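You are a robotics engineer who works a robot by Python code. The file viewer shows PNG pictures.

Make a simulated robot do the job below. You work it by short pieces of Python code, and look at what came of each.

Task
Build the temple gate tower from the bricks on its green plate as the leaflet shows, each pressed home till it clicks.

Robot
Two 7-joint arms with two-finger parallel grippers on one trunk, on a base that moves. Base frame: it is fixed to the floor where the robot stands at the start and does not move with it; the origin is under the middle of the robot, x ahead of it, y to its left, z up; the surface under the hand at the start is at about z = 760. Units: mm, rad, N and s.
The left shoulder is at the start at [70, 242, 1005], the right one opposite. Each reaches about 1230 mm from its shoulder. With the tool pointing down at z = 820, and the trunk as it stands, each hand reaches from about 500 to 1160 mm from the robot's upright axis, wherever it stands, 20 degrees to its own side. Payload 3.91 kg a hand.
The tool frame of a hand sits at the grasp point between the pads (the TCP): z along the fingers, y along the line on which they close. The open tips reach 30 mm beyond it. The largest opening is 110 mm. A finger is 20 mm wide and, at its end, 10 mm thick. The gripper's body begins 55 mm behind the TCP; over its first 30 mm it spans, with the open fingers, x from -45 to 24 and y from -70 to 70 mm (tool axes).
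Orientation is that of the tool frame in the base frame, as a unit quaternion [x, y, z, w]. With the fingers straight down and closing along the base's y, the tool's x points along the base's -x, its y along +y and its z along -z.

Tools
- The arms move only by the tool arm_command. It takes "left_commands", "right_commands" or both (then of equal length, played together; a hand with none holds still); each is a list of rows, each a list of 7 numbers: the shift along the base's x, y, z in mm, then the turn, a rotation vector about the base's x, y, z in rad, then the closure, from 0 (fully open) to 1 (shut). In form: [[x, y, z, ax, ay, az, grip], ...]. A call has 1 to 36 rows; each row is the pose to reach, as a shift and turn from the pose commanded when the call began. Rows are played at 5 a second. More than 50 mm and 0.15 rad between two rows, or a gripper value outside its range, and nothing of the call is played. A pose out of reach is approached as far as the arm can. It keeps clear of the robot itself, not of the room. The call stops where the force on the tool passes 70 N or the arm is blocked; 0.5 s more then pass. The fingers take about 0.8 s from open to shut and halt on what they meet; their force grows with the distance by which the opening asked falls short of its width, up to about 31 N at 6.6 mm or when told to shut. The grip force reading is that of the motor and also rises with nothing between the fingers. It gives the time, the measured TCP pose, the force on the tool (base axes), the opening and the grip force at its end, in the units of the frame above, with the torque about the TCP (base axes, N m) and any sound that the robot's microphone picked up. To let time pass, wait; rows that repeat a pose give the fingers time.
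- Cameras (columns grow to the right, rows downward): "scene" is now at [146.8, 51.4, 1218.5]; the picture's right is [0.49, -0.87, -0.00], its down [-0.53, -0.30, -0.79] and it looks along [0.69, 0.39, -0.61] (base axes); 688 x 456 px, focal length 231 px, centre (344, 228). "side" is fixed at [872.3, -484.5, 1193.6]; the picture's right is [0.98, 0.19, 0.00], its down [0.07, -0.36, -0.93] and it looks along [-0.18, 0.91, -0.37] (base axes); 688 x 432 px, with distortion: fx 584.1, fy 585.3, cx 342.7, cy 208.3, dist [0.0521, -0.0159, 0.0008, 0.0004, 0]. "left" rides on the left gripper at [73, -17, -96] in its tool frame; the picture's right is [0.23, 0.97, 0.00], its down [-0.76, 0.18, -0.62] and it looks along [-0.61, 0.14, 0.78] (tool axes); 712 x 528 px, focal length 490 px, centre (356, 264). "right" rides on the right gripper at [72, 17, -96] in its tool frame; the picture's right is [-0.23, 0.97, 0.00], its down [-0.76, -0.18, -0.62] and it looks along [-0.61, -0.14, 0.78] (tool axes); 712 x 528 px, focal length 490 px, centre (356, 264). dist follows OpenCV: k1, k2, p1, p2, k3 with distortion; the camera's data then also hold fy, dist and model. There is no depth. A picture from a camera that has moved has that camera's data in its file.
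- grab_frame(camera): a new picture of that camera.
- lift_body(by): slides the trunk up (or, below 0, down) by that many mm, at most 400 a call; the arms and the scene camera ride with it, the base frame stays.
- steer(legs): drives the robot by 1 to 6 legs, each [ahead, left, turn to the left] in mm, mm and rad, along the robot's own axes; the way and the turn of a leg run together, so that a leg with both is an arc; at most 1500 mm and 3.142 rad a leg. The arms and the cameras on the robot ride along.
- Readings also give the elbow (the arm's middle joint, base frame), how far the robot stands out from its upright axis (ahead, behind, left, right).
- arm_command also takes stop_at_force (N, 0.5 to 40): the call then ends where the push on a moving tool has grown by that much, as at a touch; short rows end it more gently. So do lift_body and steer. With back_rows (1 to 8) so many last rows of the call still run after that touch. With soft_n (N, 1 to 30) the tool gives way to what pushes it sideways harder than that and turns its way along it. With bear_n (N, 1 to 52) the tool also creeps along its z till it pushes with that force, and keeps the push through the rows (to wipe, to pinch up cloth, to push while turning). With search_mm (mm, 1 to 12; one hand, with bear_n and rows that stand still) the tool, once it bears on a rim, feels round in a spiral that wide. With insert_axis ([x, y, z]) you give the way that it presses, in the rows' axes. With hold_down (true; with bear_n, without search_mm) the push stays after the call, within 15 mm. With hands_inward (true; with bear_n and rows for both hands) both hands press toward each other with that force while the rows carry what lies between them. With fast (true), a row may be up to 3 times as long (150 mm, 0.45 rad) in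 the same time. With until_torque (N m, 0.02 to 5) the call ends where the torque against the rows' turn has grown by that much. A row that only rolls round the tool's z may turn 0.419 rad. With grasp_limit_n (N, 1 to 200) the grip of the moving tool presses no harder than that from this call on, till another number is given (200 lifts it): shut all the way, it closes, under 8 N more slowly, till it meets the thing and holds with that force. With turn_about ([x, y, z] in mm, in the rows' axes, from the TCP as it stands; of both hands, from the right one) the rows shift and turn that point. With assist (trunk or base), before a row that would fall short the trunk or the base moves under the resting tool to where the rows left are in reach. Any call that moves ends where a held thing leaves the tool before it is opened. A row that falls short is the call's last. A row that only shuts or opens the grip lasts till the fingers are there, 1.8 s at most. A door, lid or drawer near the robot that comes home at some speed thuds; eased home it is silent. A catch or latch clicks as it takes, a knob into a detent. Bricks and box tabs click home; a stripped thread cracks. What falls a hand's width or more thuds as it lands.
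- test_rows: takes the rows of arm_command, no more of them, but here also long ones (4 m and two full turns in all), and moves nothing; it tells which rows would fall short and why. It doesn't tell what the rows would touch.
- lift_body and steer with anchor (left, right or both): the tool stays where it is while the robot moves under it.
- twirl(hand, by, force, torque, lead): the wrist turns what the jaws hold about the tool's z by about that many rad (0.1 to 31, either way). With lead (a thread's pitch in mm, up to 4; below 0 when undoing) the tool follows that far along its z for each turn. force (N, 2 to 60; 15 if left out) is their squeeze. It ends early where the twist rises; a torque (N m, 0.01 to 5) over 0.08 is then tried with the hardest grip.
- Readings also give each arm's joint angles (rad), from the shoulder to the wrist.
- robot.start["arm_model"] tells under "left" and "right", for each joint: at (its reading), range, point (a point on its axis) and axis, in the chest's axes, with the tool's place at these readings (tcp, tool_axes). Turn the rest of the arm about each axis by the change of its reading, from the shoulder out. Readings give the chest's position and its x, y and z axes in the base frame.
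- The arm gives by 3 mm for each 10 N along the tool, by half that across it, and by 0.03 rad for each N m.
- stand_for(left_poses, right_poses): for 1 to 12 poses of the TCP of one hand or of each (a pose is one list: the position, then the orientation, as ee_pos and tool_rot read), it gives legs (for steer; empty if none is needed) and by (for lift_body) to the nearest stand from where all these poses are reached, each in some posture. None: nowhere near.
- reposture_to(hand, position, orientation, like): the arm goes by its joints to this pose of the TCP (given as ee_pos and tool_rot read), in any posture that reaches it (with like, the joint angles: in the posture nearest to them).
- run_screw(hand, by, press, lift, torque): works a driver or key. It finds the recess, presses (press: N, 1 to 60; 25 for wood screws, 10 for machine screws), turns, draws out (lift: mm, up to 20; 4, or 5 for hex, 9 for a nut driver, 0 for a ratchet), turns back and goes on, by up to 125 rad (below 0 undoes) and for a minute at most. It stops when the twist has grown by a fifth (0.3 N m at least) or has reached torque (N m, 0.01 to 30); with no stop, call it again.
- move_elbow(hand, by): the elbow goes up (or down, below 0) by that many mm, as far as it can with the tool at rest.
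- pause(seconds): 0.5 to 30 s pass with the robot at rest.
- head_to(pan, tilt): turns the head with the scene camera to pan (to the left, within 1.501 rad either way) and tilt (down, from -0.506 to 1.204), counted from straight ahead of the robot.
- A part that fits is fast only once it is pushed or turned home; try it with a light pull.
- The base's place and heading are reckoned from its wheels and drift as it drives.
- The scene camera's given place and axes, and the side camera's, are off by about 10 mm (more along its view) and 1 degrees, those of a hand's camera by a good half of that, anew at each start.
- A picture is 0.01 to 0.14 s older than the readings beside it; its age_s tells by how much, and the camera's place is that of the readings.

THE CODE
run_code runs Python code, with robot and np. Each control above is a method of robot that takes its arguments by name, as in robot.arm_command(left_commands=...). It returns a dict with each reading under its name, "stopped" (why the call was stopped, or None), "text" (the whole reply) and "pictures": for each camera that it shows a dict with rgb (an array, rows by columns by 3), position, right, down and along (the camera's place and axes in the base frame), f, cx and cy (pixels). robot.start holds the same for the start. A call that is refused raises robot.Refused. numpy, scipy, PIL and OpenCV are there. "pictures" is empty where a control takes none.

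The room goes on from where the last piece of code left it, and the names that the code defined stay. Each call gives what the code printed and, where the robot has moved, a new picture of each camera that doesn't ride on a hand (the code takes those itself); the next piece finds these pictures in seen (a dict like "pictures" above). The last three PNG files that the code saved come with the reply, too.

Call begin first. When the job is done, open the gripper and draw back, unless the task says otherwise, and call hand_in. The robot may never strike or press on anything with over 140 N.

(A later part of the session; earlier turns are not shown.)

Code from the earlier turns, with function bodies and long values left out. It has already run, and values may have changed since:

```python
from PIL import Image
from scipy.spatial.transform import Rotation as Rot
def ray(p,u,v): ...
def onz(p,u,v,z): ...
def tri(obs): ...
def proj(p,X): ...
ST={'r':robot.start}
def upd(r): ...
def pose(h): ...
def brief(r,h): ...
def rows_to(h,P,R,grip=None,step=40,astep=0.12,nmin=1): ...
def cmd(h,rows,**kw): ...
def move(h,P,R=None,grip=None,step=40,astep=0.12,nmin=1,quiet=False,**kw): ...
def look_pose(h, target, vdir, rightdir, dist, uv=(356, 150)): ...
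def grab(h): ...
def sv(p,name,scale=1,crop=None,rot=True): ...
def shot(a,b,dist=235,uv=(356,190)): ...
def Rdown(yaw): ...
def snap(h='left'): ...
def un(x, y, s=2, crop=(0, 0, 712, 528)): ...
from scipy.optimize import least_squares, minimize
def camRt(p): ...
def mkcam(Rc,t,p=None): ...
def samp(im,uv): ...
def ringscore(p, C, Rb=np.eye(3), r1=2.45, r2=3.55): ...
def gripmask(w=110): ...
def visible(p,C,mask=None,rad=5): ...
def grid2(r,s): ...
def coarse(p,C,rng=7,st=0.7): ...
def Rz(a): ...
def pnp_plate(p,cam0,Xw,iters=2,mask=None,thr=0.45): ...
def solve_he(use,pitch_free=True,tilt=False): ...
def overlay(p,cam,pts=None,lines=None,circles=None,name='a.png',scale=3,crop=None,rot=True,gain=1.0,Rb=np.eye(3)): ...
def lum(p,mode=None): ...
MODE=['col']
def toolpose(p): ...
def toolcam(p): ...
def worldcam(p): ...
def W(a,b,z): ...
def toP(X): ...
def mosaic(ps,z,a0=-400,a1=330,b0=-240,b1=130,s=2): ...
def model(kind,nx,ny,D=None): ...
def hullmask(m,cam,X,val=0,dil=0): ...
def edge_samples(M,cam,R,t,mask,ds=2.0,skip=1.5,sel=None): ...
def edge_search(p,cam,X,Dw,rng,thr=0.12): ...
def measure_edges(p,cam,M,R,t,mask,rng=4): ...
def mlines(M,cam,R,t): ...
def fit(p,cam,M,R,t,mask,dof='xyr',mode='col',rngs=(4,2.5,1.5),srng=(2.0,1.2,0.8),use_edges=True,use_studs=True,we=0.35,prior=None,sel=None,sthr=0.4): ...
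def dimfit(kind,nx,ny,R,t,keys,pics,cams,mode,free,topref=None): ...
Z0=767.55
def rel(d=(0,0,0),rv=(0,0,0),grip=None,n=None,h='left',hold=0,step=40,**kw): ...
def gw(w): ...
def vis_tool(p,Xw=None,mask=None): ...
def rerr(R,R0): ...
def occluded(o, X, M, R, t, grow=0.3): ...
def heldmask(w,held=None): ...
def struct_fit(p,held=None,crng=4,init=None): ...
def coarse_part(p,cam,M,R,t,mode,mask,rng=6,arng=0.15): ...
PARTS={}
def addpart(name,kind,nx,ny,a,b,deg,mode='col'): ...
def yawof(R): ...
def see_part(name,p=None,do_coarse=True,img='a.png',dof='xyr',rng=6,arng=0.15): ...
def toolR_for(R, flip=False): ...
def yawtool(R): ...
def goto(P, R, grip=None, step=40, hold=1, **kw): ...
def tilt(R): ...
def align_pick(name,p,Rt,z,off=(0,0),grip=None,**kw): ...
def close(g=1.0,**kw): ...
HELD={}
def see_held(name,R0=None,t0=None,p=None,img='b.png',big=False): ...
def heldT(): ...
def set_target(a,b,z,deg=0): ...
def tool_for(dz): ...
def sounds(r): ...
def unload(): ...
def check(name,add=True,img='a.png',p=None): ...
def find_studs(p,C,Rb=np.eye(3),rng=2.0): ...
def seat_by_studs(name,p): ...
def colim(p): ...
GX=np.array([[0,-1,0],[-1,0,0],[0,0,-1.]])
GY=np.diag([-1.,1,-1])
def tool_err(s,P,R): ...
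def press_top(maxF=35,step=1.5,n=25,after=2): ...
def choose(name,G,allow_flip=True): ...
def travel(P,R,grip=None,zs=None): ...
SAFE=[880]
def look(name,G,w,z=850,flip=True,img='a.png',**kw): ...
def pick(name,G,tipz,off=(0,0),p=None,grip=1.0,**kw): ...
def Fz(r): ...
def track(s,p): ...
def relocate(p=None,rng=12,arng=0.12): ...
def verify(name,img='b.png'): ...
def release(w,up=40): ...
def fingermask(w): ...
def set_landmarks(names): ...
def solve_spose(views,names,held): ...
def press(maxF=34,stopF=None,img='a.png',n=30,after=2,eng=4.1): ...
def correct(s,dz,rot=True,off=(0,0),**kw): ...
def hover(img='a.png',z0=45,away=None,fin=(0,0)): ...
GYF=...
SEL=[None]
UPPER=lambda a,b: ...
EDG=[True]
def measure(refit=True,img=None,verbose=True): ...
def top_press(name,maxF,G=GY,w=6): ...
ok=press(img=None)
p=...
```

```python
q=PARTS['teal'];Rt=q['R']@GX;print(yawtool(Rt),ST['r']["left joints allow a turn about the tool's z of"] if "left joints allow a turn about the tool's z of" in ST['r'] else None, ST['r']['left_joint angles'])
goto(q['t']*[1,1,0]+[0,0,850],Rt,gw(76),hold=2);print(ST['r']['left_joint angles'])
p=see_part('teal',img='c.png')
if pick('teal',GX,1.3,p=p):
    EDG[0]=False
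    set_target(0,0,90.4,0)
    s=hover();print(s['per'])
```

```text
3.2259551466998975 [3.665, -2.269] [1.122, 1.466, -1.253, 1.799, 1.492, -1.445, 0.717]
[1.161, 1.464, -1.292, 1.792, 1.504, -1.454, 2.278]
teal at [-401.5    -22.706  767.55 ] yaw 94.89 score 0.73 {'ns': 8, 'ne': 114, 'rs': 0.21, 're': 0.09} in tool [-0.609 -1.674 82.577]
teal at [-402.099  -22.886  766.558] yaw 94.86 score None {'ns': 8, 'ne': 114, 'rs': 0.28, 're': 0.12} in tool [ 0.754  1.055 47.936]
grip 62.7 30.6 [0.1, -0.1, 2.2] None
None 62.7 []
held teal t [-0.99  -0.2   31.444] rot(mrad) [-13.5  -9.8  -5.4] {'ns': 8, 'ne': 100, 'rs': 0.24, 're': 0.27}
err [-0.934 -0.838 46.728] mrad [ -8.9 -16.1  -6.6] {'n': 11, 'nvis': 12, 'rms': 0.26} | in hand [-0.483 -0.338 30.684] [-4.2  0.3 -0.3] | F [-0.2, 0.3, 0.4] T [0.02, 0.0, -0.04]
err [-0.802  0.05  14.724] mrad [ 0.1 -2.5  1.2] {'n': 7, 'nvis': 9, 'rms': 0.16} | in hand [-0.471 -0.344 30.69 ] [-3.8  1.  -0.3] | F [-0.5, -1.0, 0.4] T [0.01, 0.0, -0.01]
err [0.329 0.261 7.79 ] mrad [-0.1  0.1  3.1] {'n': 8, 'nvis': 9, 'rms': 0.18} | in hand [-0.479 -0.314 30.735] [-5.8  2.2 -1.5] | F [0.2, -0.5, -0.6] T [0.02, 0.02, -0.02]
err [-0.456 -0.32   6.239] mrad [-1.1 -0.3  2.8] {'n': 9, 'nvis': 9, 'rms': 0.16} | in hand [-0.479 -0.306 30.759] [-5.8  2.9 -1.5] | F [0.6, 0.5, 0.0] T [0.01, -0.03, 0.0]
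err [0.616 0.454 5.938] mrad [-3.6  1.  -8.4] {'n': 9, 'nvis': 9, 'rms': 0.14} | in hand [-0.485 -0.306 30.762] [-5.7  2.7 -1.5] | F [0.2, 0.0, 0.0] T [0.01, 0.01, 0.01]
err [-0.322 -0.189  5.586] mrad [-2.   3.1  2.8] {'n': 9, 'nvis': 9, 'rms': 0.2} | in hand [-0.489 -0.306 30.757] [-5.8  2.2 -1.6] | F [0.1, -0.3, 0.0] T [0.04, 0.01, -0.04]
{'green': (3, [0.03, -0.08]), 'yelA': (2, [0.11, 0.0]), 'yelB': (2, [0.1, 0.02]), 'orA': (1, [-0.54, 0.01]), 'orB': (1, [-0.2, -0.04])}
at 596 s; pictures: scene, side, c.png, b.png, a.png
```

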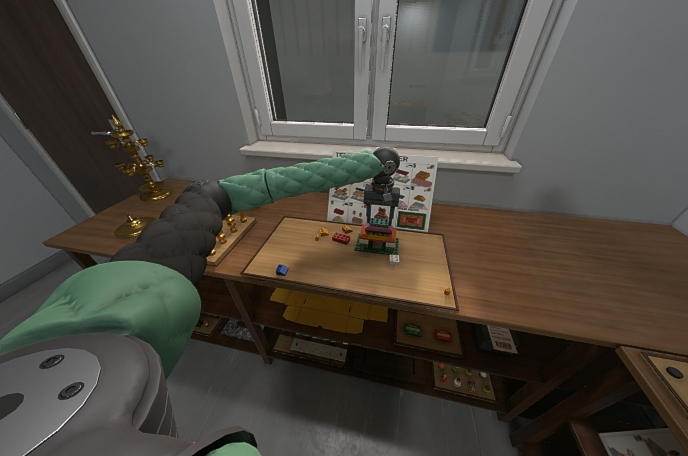

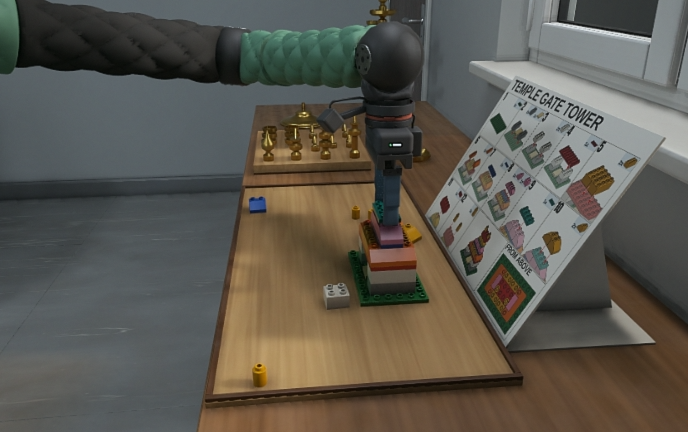

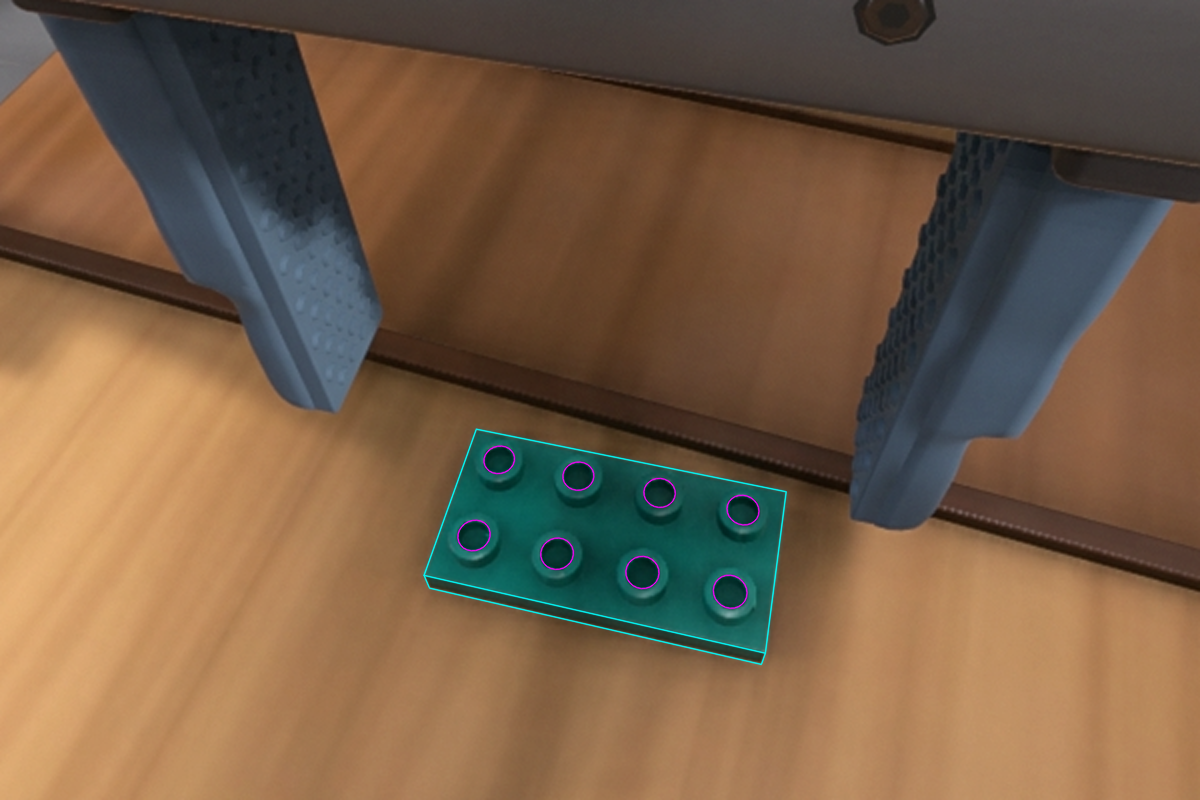

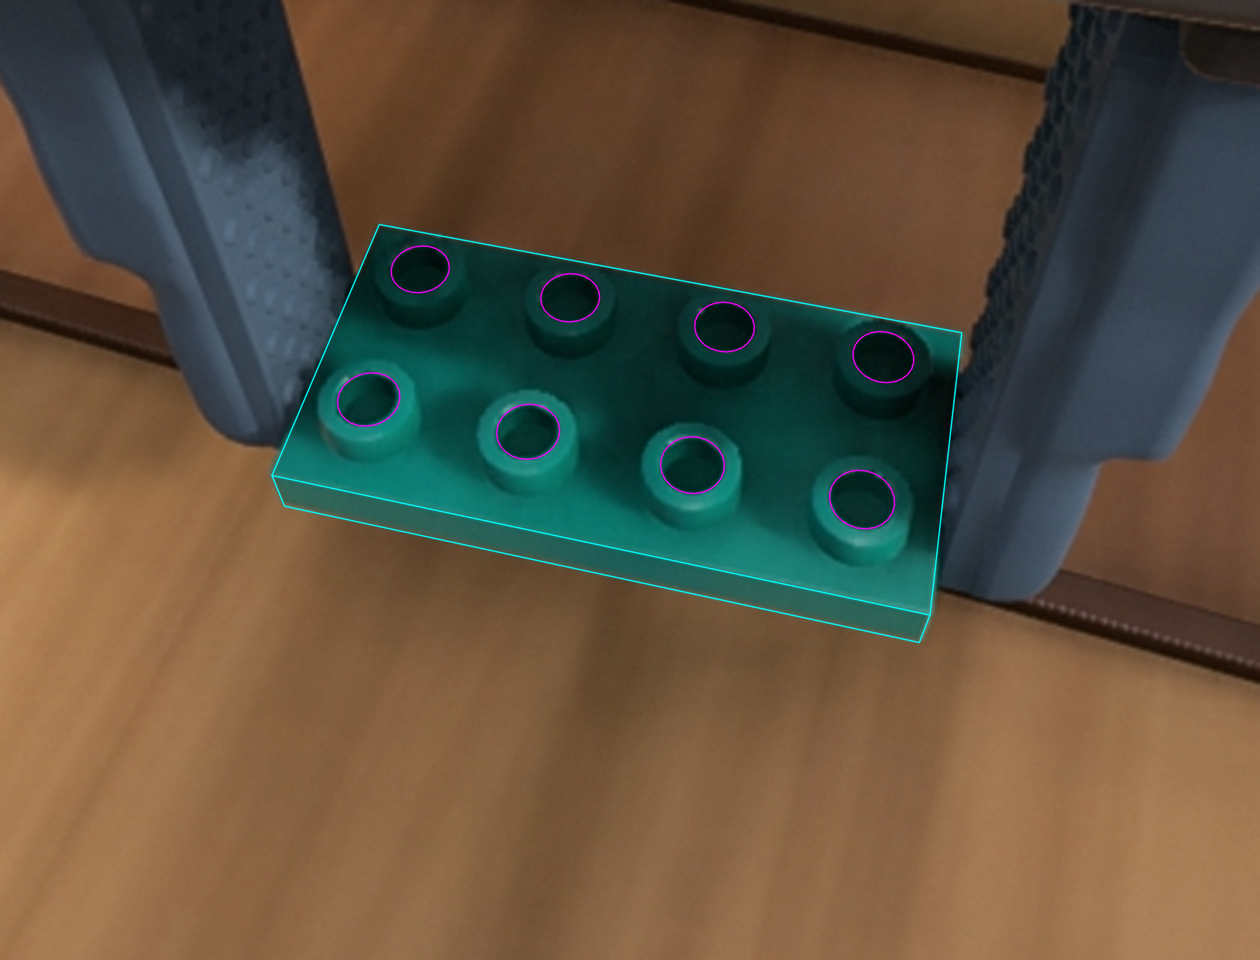

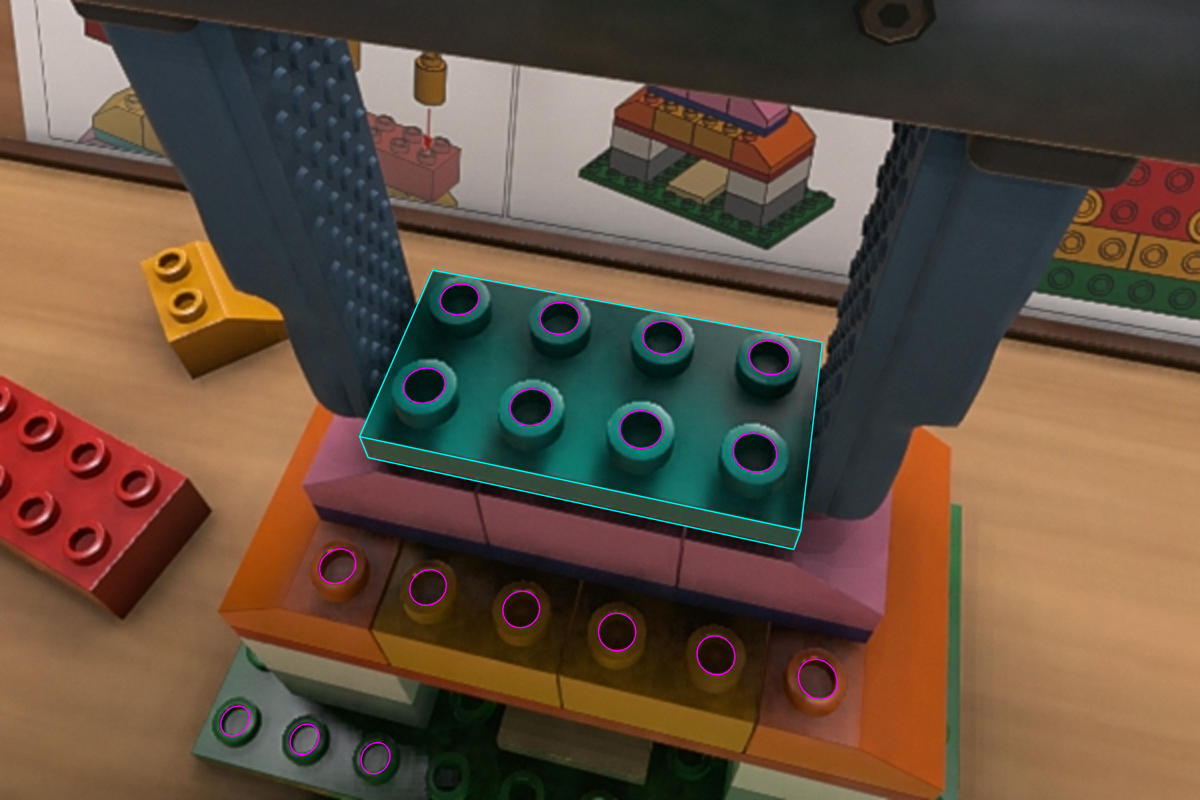

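```python
ok=press(img=None,maxF=29)
if ok:
    release(76);verify('teal')
    EDG[0]=True;SAFE[0]=960
    addpart('ysA','slope',2,2,-132,65,40);addpart('ysB','slope',2,2,-220,28.5,26)
    p=look('ysB',GY,44,z=850,flip=False,rng=7)
    Image.fromarray(mosaic([p],Z0+19,-280,-160,-40,80,6)).save('c.png')
```

```text
0 [] e [ 0.09 -0.3   4.51] [-3.  1.  1.] F [-0.18, -0.15, -0.21] hand z 30.7 9
1 [] e [ 0.16 -0.09  4.27] [-2.  2.  1.] F [-0.08, 0.29, -0.03] hand z 30.8 10
2 [] e [0.07 0.15 3.56] [-2.  3.  1.] F [0.33, -0.15, 2.08] hand z 30.7 9
3 [] e [0.07 0.16 3.42] [-2.  3.  0.] F [0.9, 1.12, 3.04] hand z 30.7 9
4 [] e [0.05 0.22 3.18] [-4.  2. -1.] F [-1.68, 0.01, 5.15] hand z 30.7 9
5 [] e [0.02 0.2  3.13] [-1.  3.  0.] F [0.69, 1.68, 7.32] hand z 30.7 9
6 [] e [0.03 0.18 2.86] [0. 3. 0.] F [0.76, 1.76, 11.29] hand z 30.7 9
7 [] e [0.01 0.17 2.87] [1. 4. 1.] F [-0.01, 2.1, 13.97] hand z 30.7 9
8 [] e [-0.02  0.15  2.59] [0. 4. 2.] F [-2.16, 1.5, 18.46] hand z 30.7 9
9 ['heard: click'] e [-0.03  0.29 -0.27] [-0.  2.  1.] F [-3.7, 0.67, 17.64] hand z 30.7 10
10 [] e [-0.02  0.28 -0.22] [2. 1. 0.] F [-0.28, 2.12, 21.36] hand z 30.6 10
11 [] e [ 0.02  0.28 -0.24] [ 0.  1. -0.] F [-0.57, 2.54, 27.0] hand z 30.6 10
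unloaded [0.6, 1.3, 2.7] []
released []
relocate 0.79 0.0 [0. 0. 0.]
seat teal [-0.159  0.542 -0.97 ] [-0.3  6.7  4.4] {'ns': 8, 'ne': 115, 'rs': 0.23, 're': 0.2} {'n': 15, 'nvis': 16, 'rms': 0.2} {'green': (1, [-0.01, -0.32]), 'yelA': (2, [0.03, 0.55]), 'yelB': (2, [-0.05, 0.19]), 'orA': (1, [0.04, 0.04]), 'orB': (1, [-0.27, -0.05]), 'teal': (8, [0.02, -0.06])}
plate now at [ -3.28    1.499 773.857] yaw 0.05
teal height over seat by studs 0.39 +- 0.12 8 {'n': 15, 'nvis': 16, 'rms': 0.2}
ysB yaw from RA 0.45
ysB at [-219.806   29.644  767.55 ] yaw 27.52 score 0.87 {'ns': 2, 'ne': 110, 'rs': 0.28, 're': 0.25} in tool [-0.809 -0.048 81.334]
at 615 s; pictures: scene, side, b.png, a.png, c.png
```

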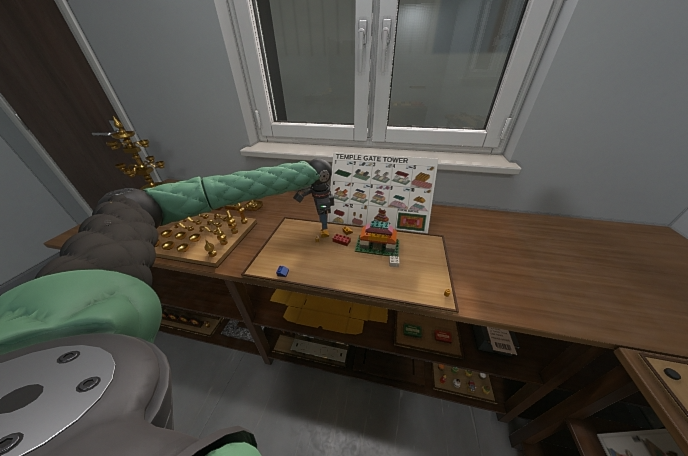

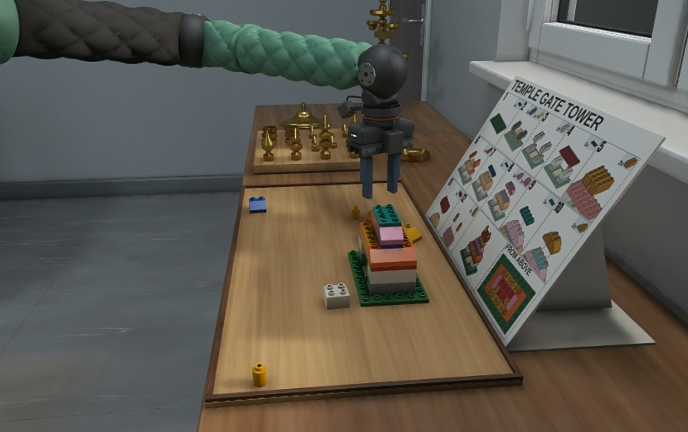

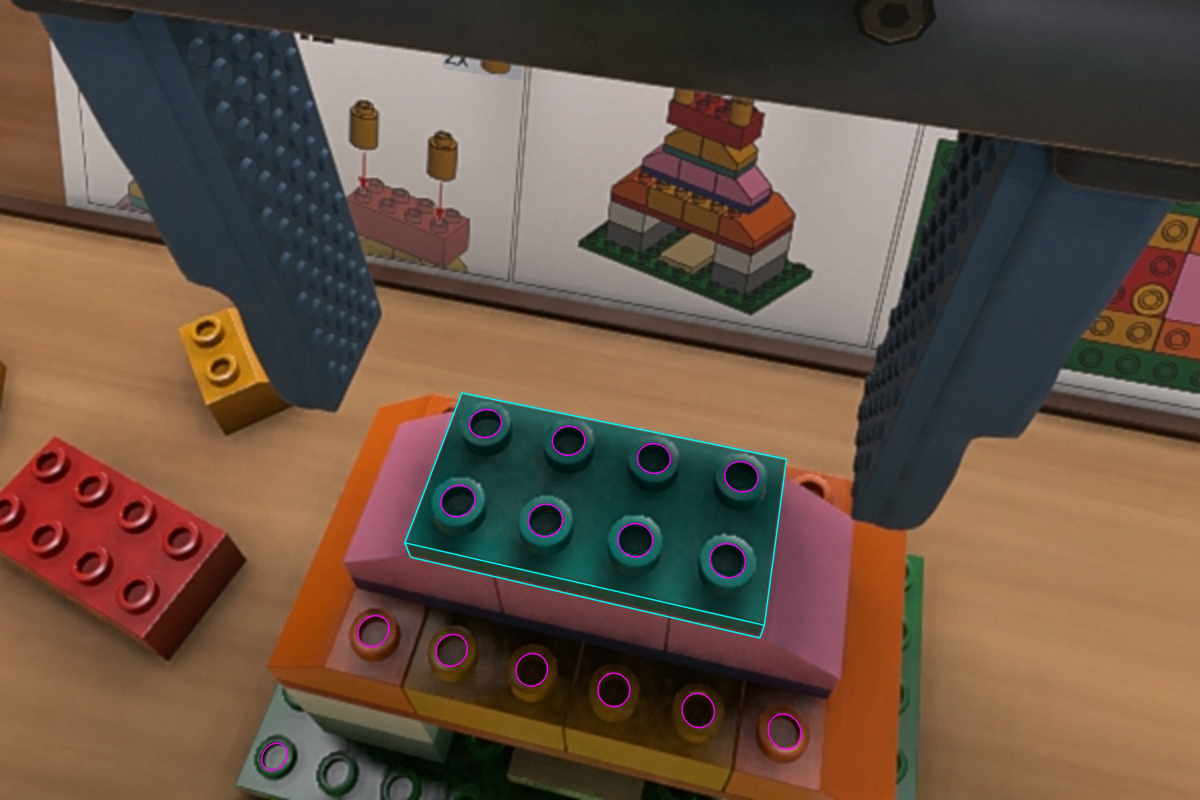

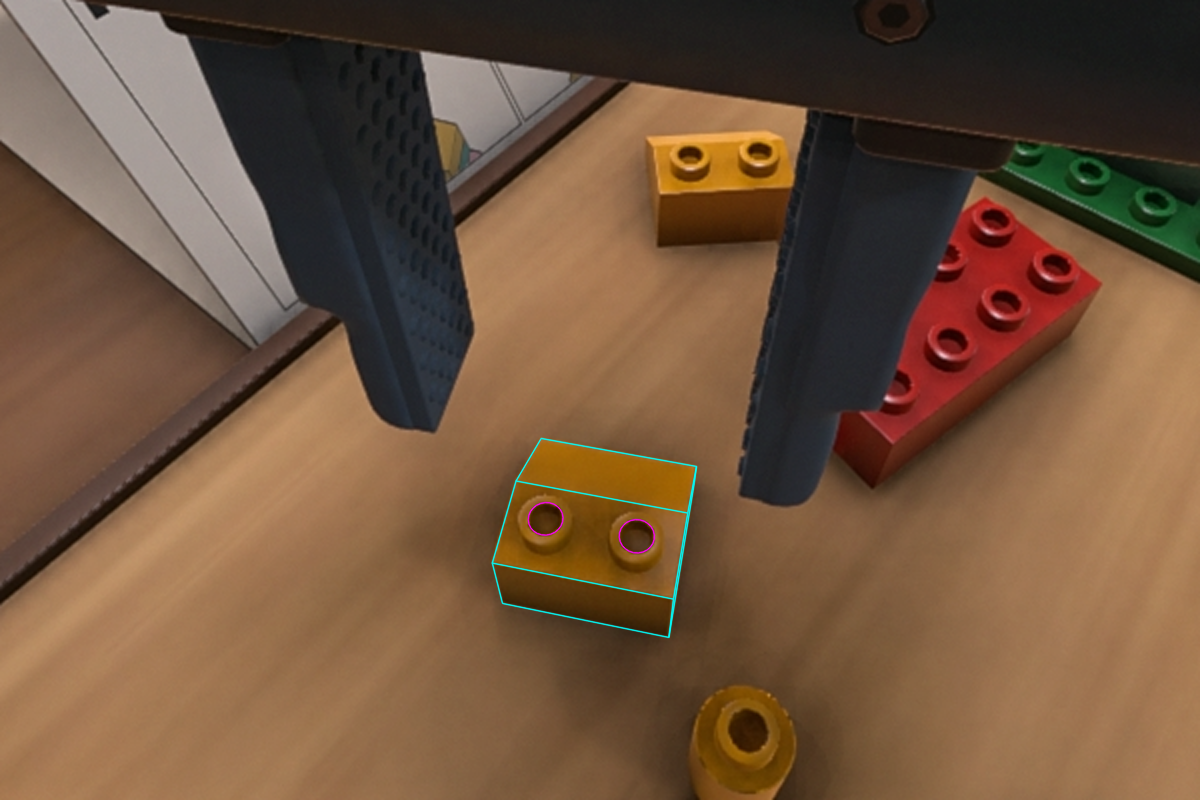

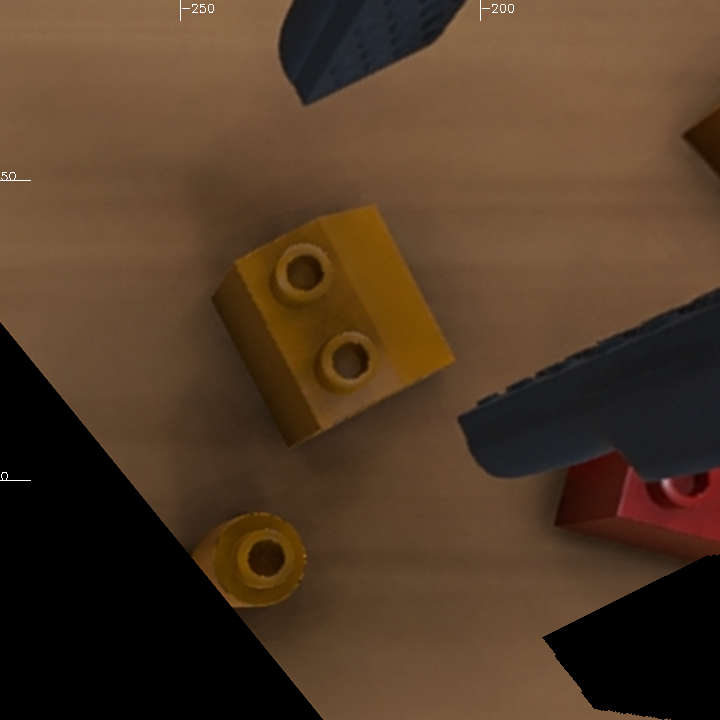

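```python
if pick('ysB',GY,4.0,off=(-0.5,0),p=p):
    set_target(-16,0,96.9,180)
    s=hover();print(s['per'])
```

```text
ysB at [-219.831   29.09   768.201] yaw 27.79 score None {'ns': 2, 'ne': 105, 'rs': 0.56, 're': 0.25} in tool [-0.135 -0.308 59.642]
grip 30.9 30.7 [0.3, -0.9, 1.1] None
None 30.9 []
held ysB t [-1.193  0.722 36.042] rot(mrad) [-25.2  -7.5 -25.6] {'ns': 2, 'ne': 87, 'rs': 0.51, 're': 0.48}
err [-2.129 -0.988 46.53 ] mrad [-2.3  9.3  0.7] {'n': 9, 'nvis': 9, 'rms': 0.11} | in hand [-1.039  0.805 35.707] [-33.1 -13.2 -31.4] | F [-0.3, -0.6, 0.1] T [0.0, -0.02, -0.01]
err [ 0.589  0.669 15.245] mrad [-13.1  -1.5   5.1] {'n': 6, 'nvis': 6, 'rms': 0.11} | in hand [-0.721  0.934 35.187] [-43.5 -11.7 -34.6] | F [0.4, 0.3, 0.1] T [0.0, -0.01, 0.0]
err [ 0.139 -0.254  7.838] mrad [-9.1  0.8 -0.1] {'n': 6, 'nvis': 6, 'rms': 0.08} | in hand [-0.623  1.022 35.007] [-48.  -11.3 -36.2] | F [0.0, -0.5, -0.5] T [0.04, -0.02, -0.01]
err [-0.007  0.406  6.093] mrad [-4.7  2.3 -3. ] {'n': 6, 'nvis': 6, 'rms': 0.09} | in hand [-0.786  0.935 35.275] [-41.8 -12.2 -34.8] | F [0.2, -0.4, 0.4] T [-0.03, -0.02, -0.01]
{'yelA': (1, [0.22, -0.08]), 'yelB': (1, [-0.06, 0.01]), 'teal': (4, [-0.02, 0.01])}
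at 632 s; pictures: scene, side, b.png, a.png
```

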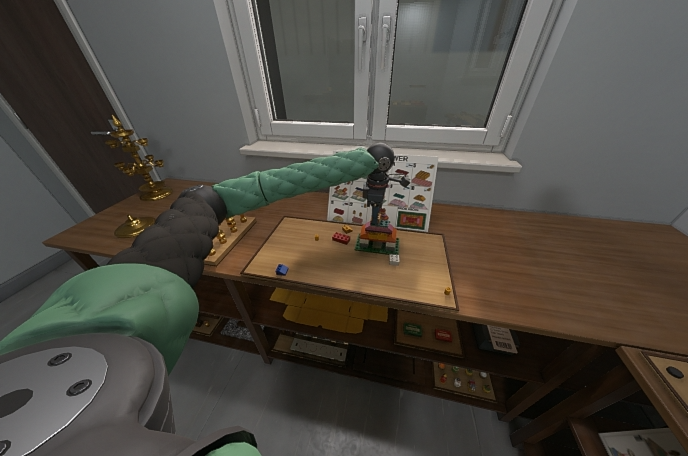

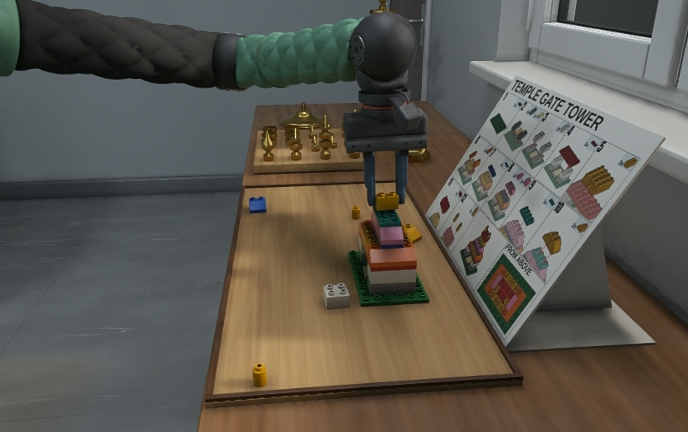

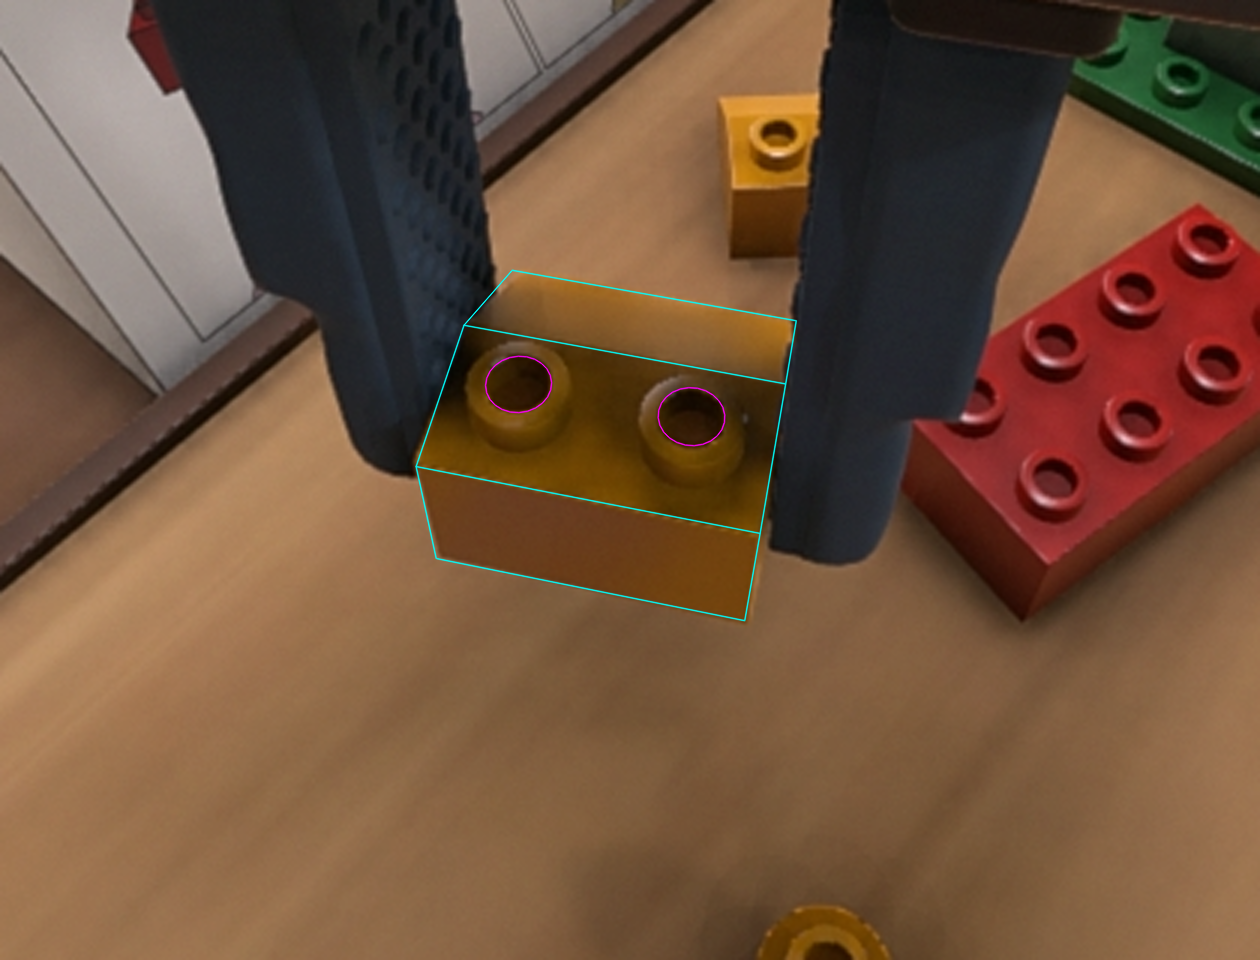

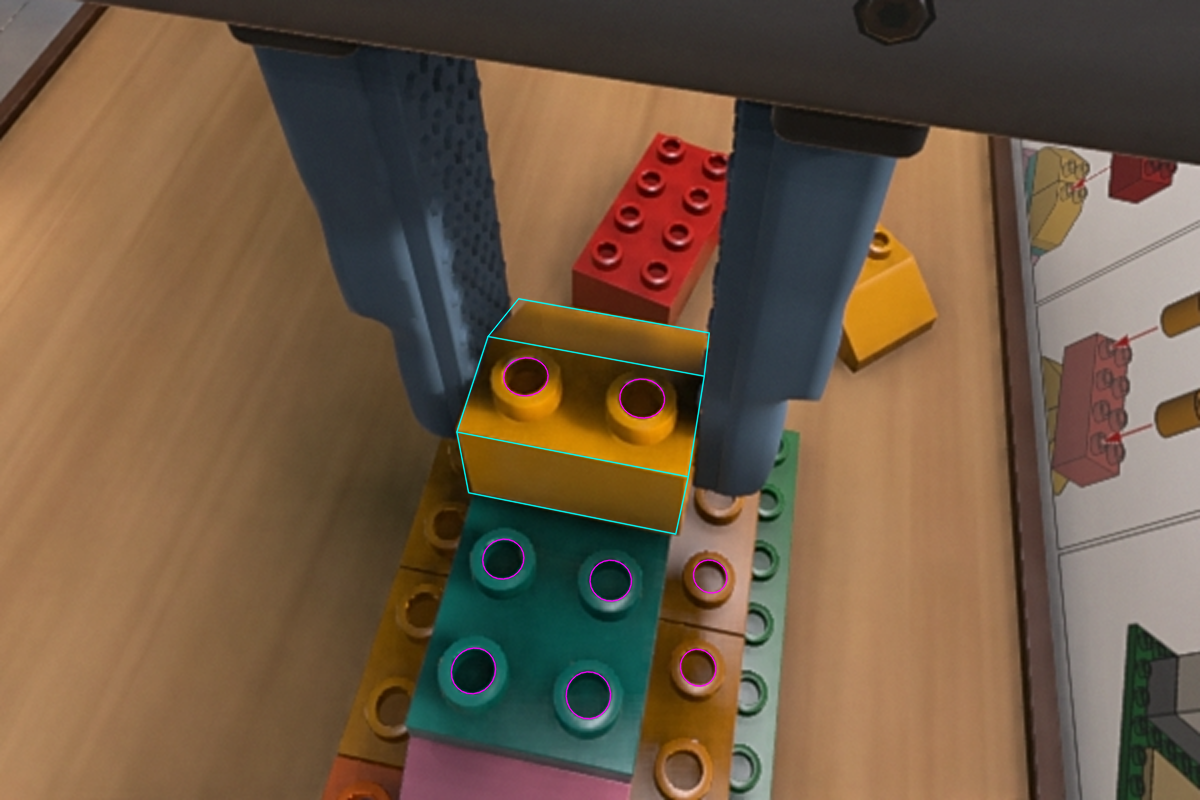

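```python
import inspect,types
def fit_grip(p,q,R,t,sel=None,use_edges=True):
    M=q['M'];cam=toolcam(p);mask=fingermask(p['w']-3);MODE[0]=q['mode'];lum(p);c2=mkcam(*camRt(cam),p)
    x=np.zeros(3);mk=lambda x:(Rot.from_rotvec([0,x[2],0]).as_matrix()@R,t+[x[0],0,x[1]])
    for rng,sr in[(4,2),(2.5,1.2),(1.5,0.8)]:
        R2,t2=mk(x);F,sc=find_studs(c2,M['studs']@R2.T+t2,R2,sr);ok=sc>0.35;suv=proj(cam,F[ok]);Sm=M['studs'][ok]
        Pm,Dm,Id=edge_samples(M,cam,R2,t2,mask,sel=sel);qq,n,ok=edge_search(p,cam,Pm@R2.T+t2,Dm@R2.T,rng);Pm,qq,n=Pm[ok],qq[ok],n[ok]
        def f(x):
            R2,t2=mk(x);return np.r_[(proj(cam,Sm@R2.T+t2)-suv).ravel(),0.25*((proj(cam,Pm@R2.T+t2)-qq)*n).sum(1),x*[.1,.1,5]]
        o=least_squares(f,x,loss='soft_l1',f_scale=0.2);x=o.x
    R2,t2=mk(x);return R2,t2,(proj(cam,Sm@R2.T+t2)-suv).round(2).tolist(),round(float(np.median(abs(o.fun[2*len(Sm):-3]))*4),2)
p=snap();Rn=Rot.from_rotvec([.002,-.005,-.003]).as_matrix()@GY.T
R2,t2,a,b=fit_grip(p,PARTS['ysB'],Rn,np.array([-0.8,-0.35,35.2]));print(t2,tilt(R2@GY),a,b)
M=PARTS['ysB']['M'];cam=toolcam(p)
overlay(p,cam,lines=mlines(M,cam,R2,t2),circles=M['studs']@R2.T+t2,Rb=R2,name='a.png',scale=7,crop=(280,110,460,270),gain=1.3)
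overlay(p,cam,name='b.png',scale=7,crop=(280,110,460,270),gain=1.3)
```

```text
[-0.512 -0.35  34.836] [  2.  -10.9  -3. ] [[0.05, 0.03], [0.2, 0.19]] 0.07
at 632 s; pictures: a.png, b.png
```

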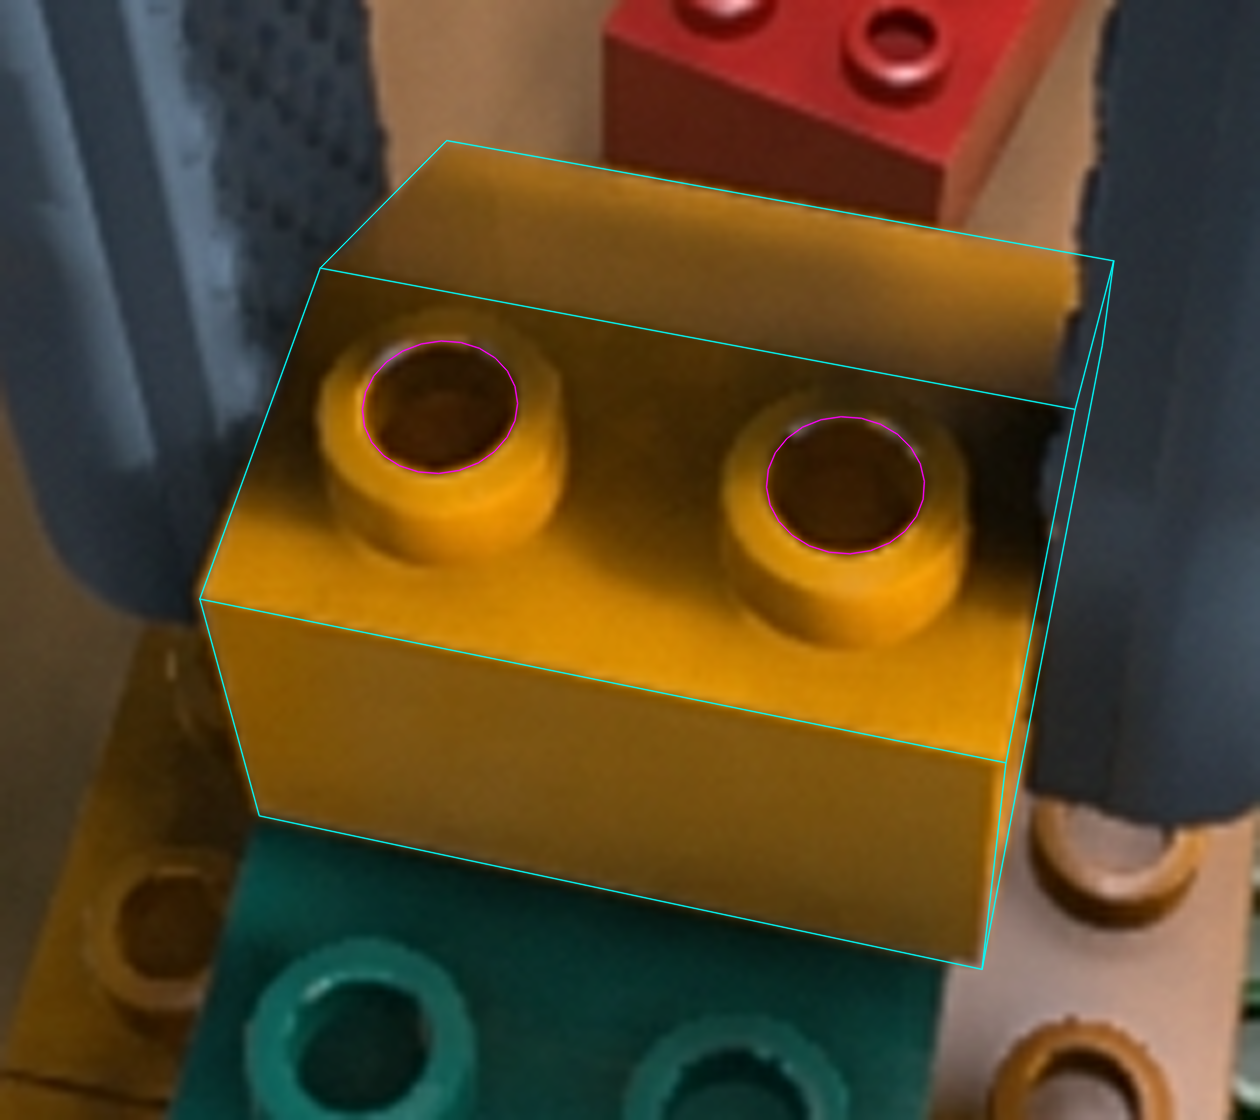

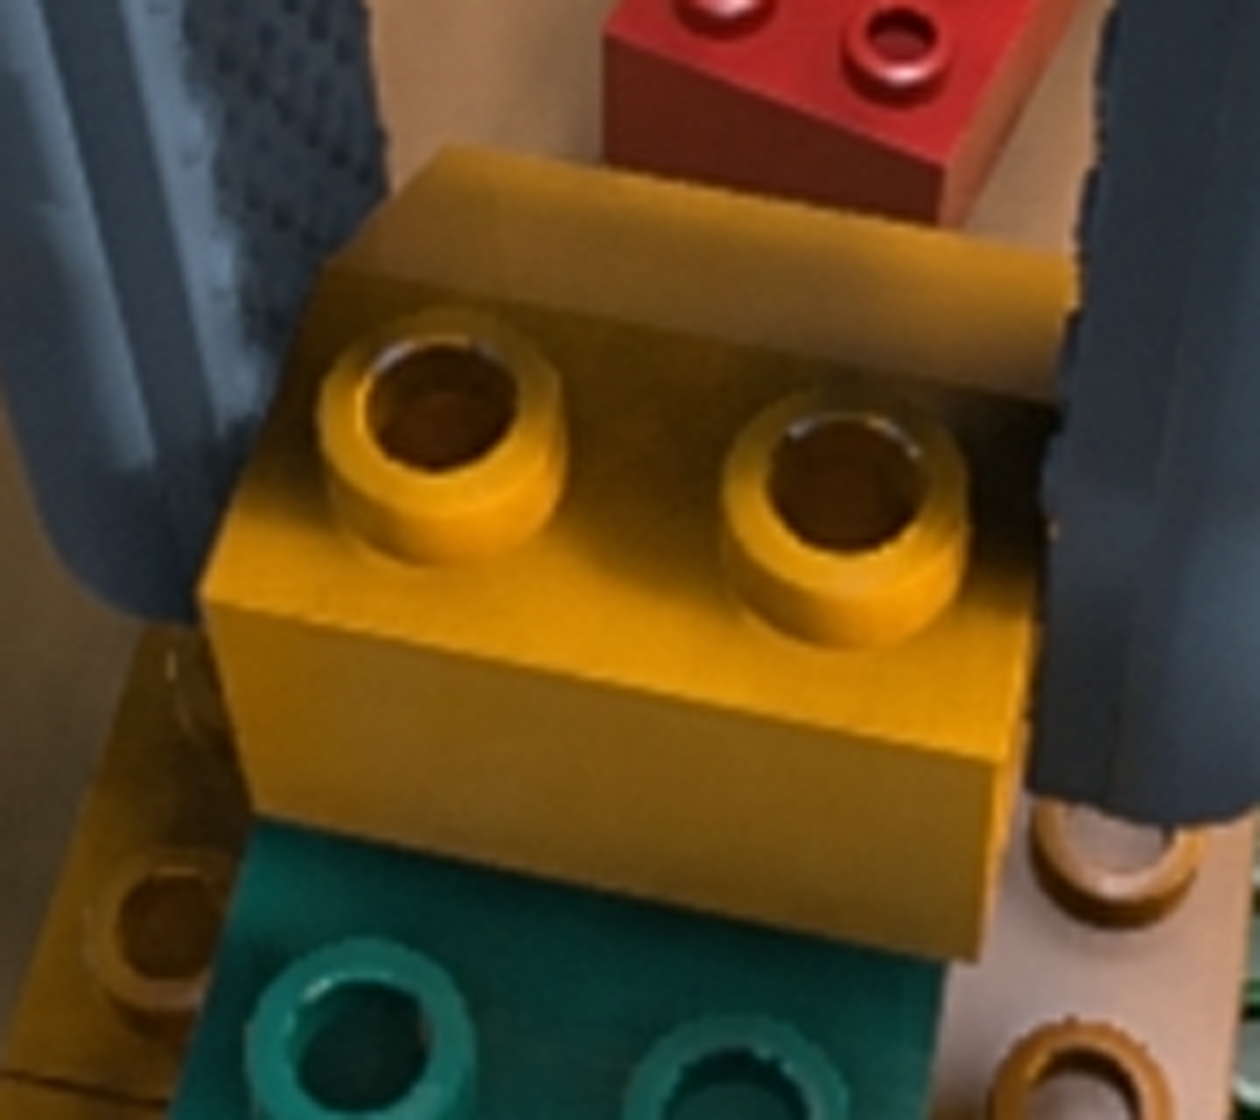

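```python
FITM=['grip']
_measure=measure
def measure(refit=True,img=None,verbose=True):
    if FITM[0]=='free': return _measure(refit,img,verbose)
    if FITM[0]=='grip' and refit:
        R,t,a,b=fit_grip(snap(),PARTS[HELD['name']],HELD['R'],HELD['t'],sel=SEL[0]);HELD.update(R=R,t=t)
    return _measure(False,img,verbose)
HELD.update(R=R2,t=t2)
s=measure();correct(s,7,rot=(0.9,0.7,0.9));s=measure()
for i in range(3):
    correct(s,5.8,rot=(0.5,0.5,0.6));s=measure(img='a.png')
    if np.linalg.norm(s['e'][:2])<0.45: break
ok=press(img=None)
if ok:
    release(46);verify('ysB')
    SAFE[0]=970
    p=look('ysA',GY,44,z=855,flip=False,rng=7)
```

```text
err [0.309 1.665 6.624] mrad [ 39.1   0.6 -34.4] {'n': 6, 'nvis': 6, 'rms': 0.1} | in hand [-0.517 -0.35  34.843] [  2.  -10.8  -3. ] | F [0.2, -0.4, 0.4] T [-0.03, -0.02, -0.01]
err [-0.385 -0.318  5.735] mrad [ 3.7 -4.6  2.3] {'n': 6, 'nvis': 6, 'rms': 0.13} | in hand [-0.597 -0.35  35.034] [  2.  -11.5  -3. ] | F [0.4, -0.2, -0.6] T [0.01, -0.03, -0.04]
err [-0.284 -0.223  6.172] mrad [ 5.3 -4.8  2.4] {'n': 6, 'nvis': 6, 'rms': 0.1} | in hand [-0.558 -0.35  34.969] [  2.  -11.8  -3. ] | F [-0.5, -0.2, 0.4] T [-0.01, 0.02, 0.02]
0 [] e [0.69 0.62 5.66] [ 4. -6.  2.] F [-0.31, 0.34, 0.16] hand z 35.0 6
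1 [] e [-0.13 -0.02  5.48] [ 5. -5.  0.] F [0.23, 0.03, -0.03] hand z 34.9 6
2 [] e [ 0.   -0.4   4.05] [ 5. -5.  0.] F [-0.11, -0.16, 0.03] hand z 35.0 6
3 [] e [-0.45 -0.11  3.17] [ 4. -4.  2.] F [-0.29, 0.48, 0.71] hand z 35.0 6
4 [] e [-0.46 -0.19  2.85] [ 7. -4.  3.] F [1.24, 0.62, 2.97] hand z 35.0 6
5 [] e [-0.44 -0.19  2.72] [ 8. -5.  4.] F [1.47, 1.31, 5.26] hand z 34.9 6
6 [] e [-0.38 -0.14  2.78] [ 7. -6.  4.] F [1.11, 1.24, 7.28] hand z 35.0 6
7 [] e [-0.42 -0.07  2.25] [ 6. -6.  2.] F [-1.67, 0.86, 10.78] hand z 35.0 6
8 [] e [-0.51 -0.11 -0.37] [ 7. -3.  3.] F [-0.47, 1.26, 8.65] hand z 35.1 6
9 ['heard: click'] e [-0.52 -0.13 -0.41] [ 8. -3.  3.] F [-0.14, 1.57, 13.4] hand z 35.1 6
10 [] e [-0.5  -0.09 -0.33] [ 6. -0.  2.] F [0.64, 1.4, 17.97] hand z 35.1 6
11 [] e [-0.54 -0.07 -0.59] [5. 6. 2.] F [-0.24, 1.72, 21.25] hand z 35.0 6
unloaded [0.8, 1.0, 3.4] []
released []
relocate 0.56 0.02 [1.25  0.662 0.   ]
seat ysB [-0.329 -0.344 -0.627] [-10.1  -0.6   2.1] {'ns': 2, 'ne': 109, 'rs': 0.19, 're': 0.22} {'n': 12, 'nvis': 13, 'rms': 0.1} {'green': (3, [-0.05, -0.08]), 'yelA': (1, [0.19, 0.15]), 'yelB': (2, [0.05, 0.13]), 'teal': (4, [-0.01, -0.02]), 'ysB': (2, [-0.05, -0.03])}
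plate now at [ -2.708   1.602 772.68 ] yaw -0.06
ysB height over seat by studs 0.16 +- 0.13 2 {'n': 12, 'nvis': 13, 'rms': 0.1}
ysA yaw from RA 0.7
ysA at [-131.354   64.799  767.55 ] yaw 43.13 score 0.75 {'ns': 2, 'ne': 110, 'rs': 0.29, 're': 0.21} in tool [-1.05   0.502 86.033]
at 654 s; pictures: scene, side, b.png, a.png
```

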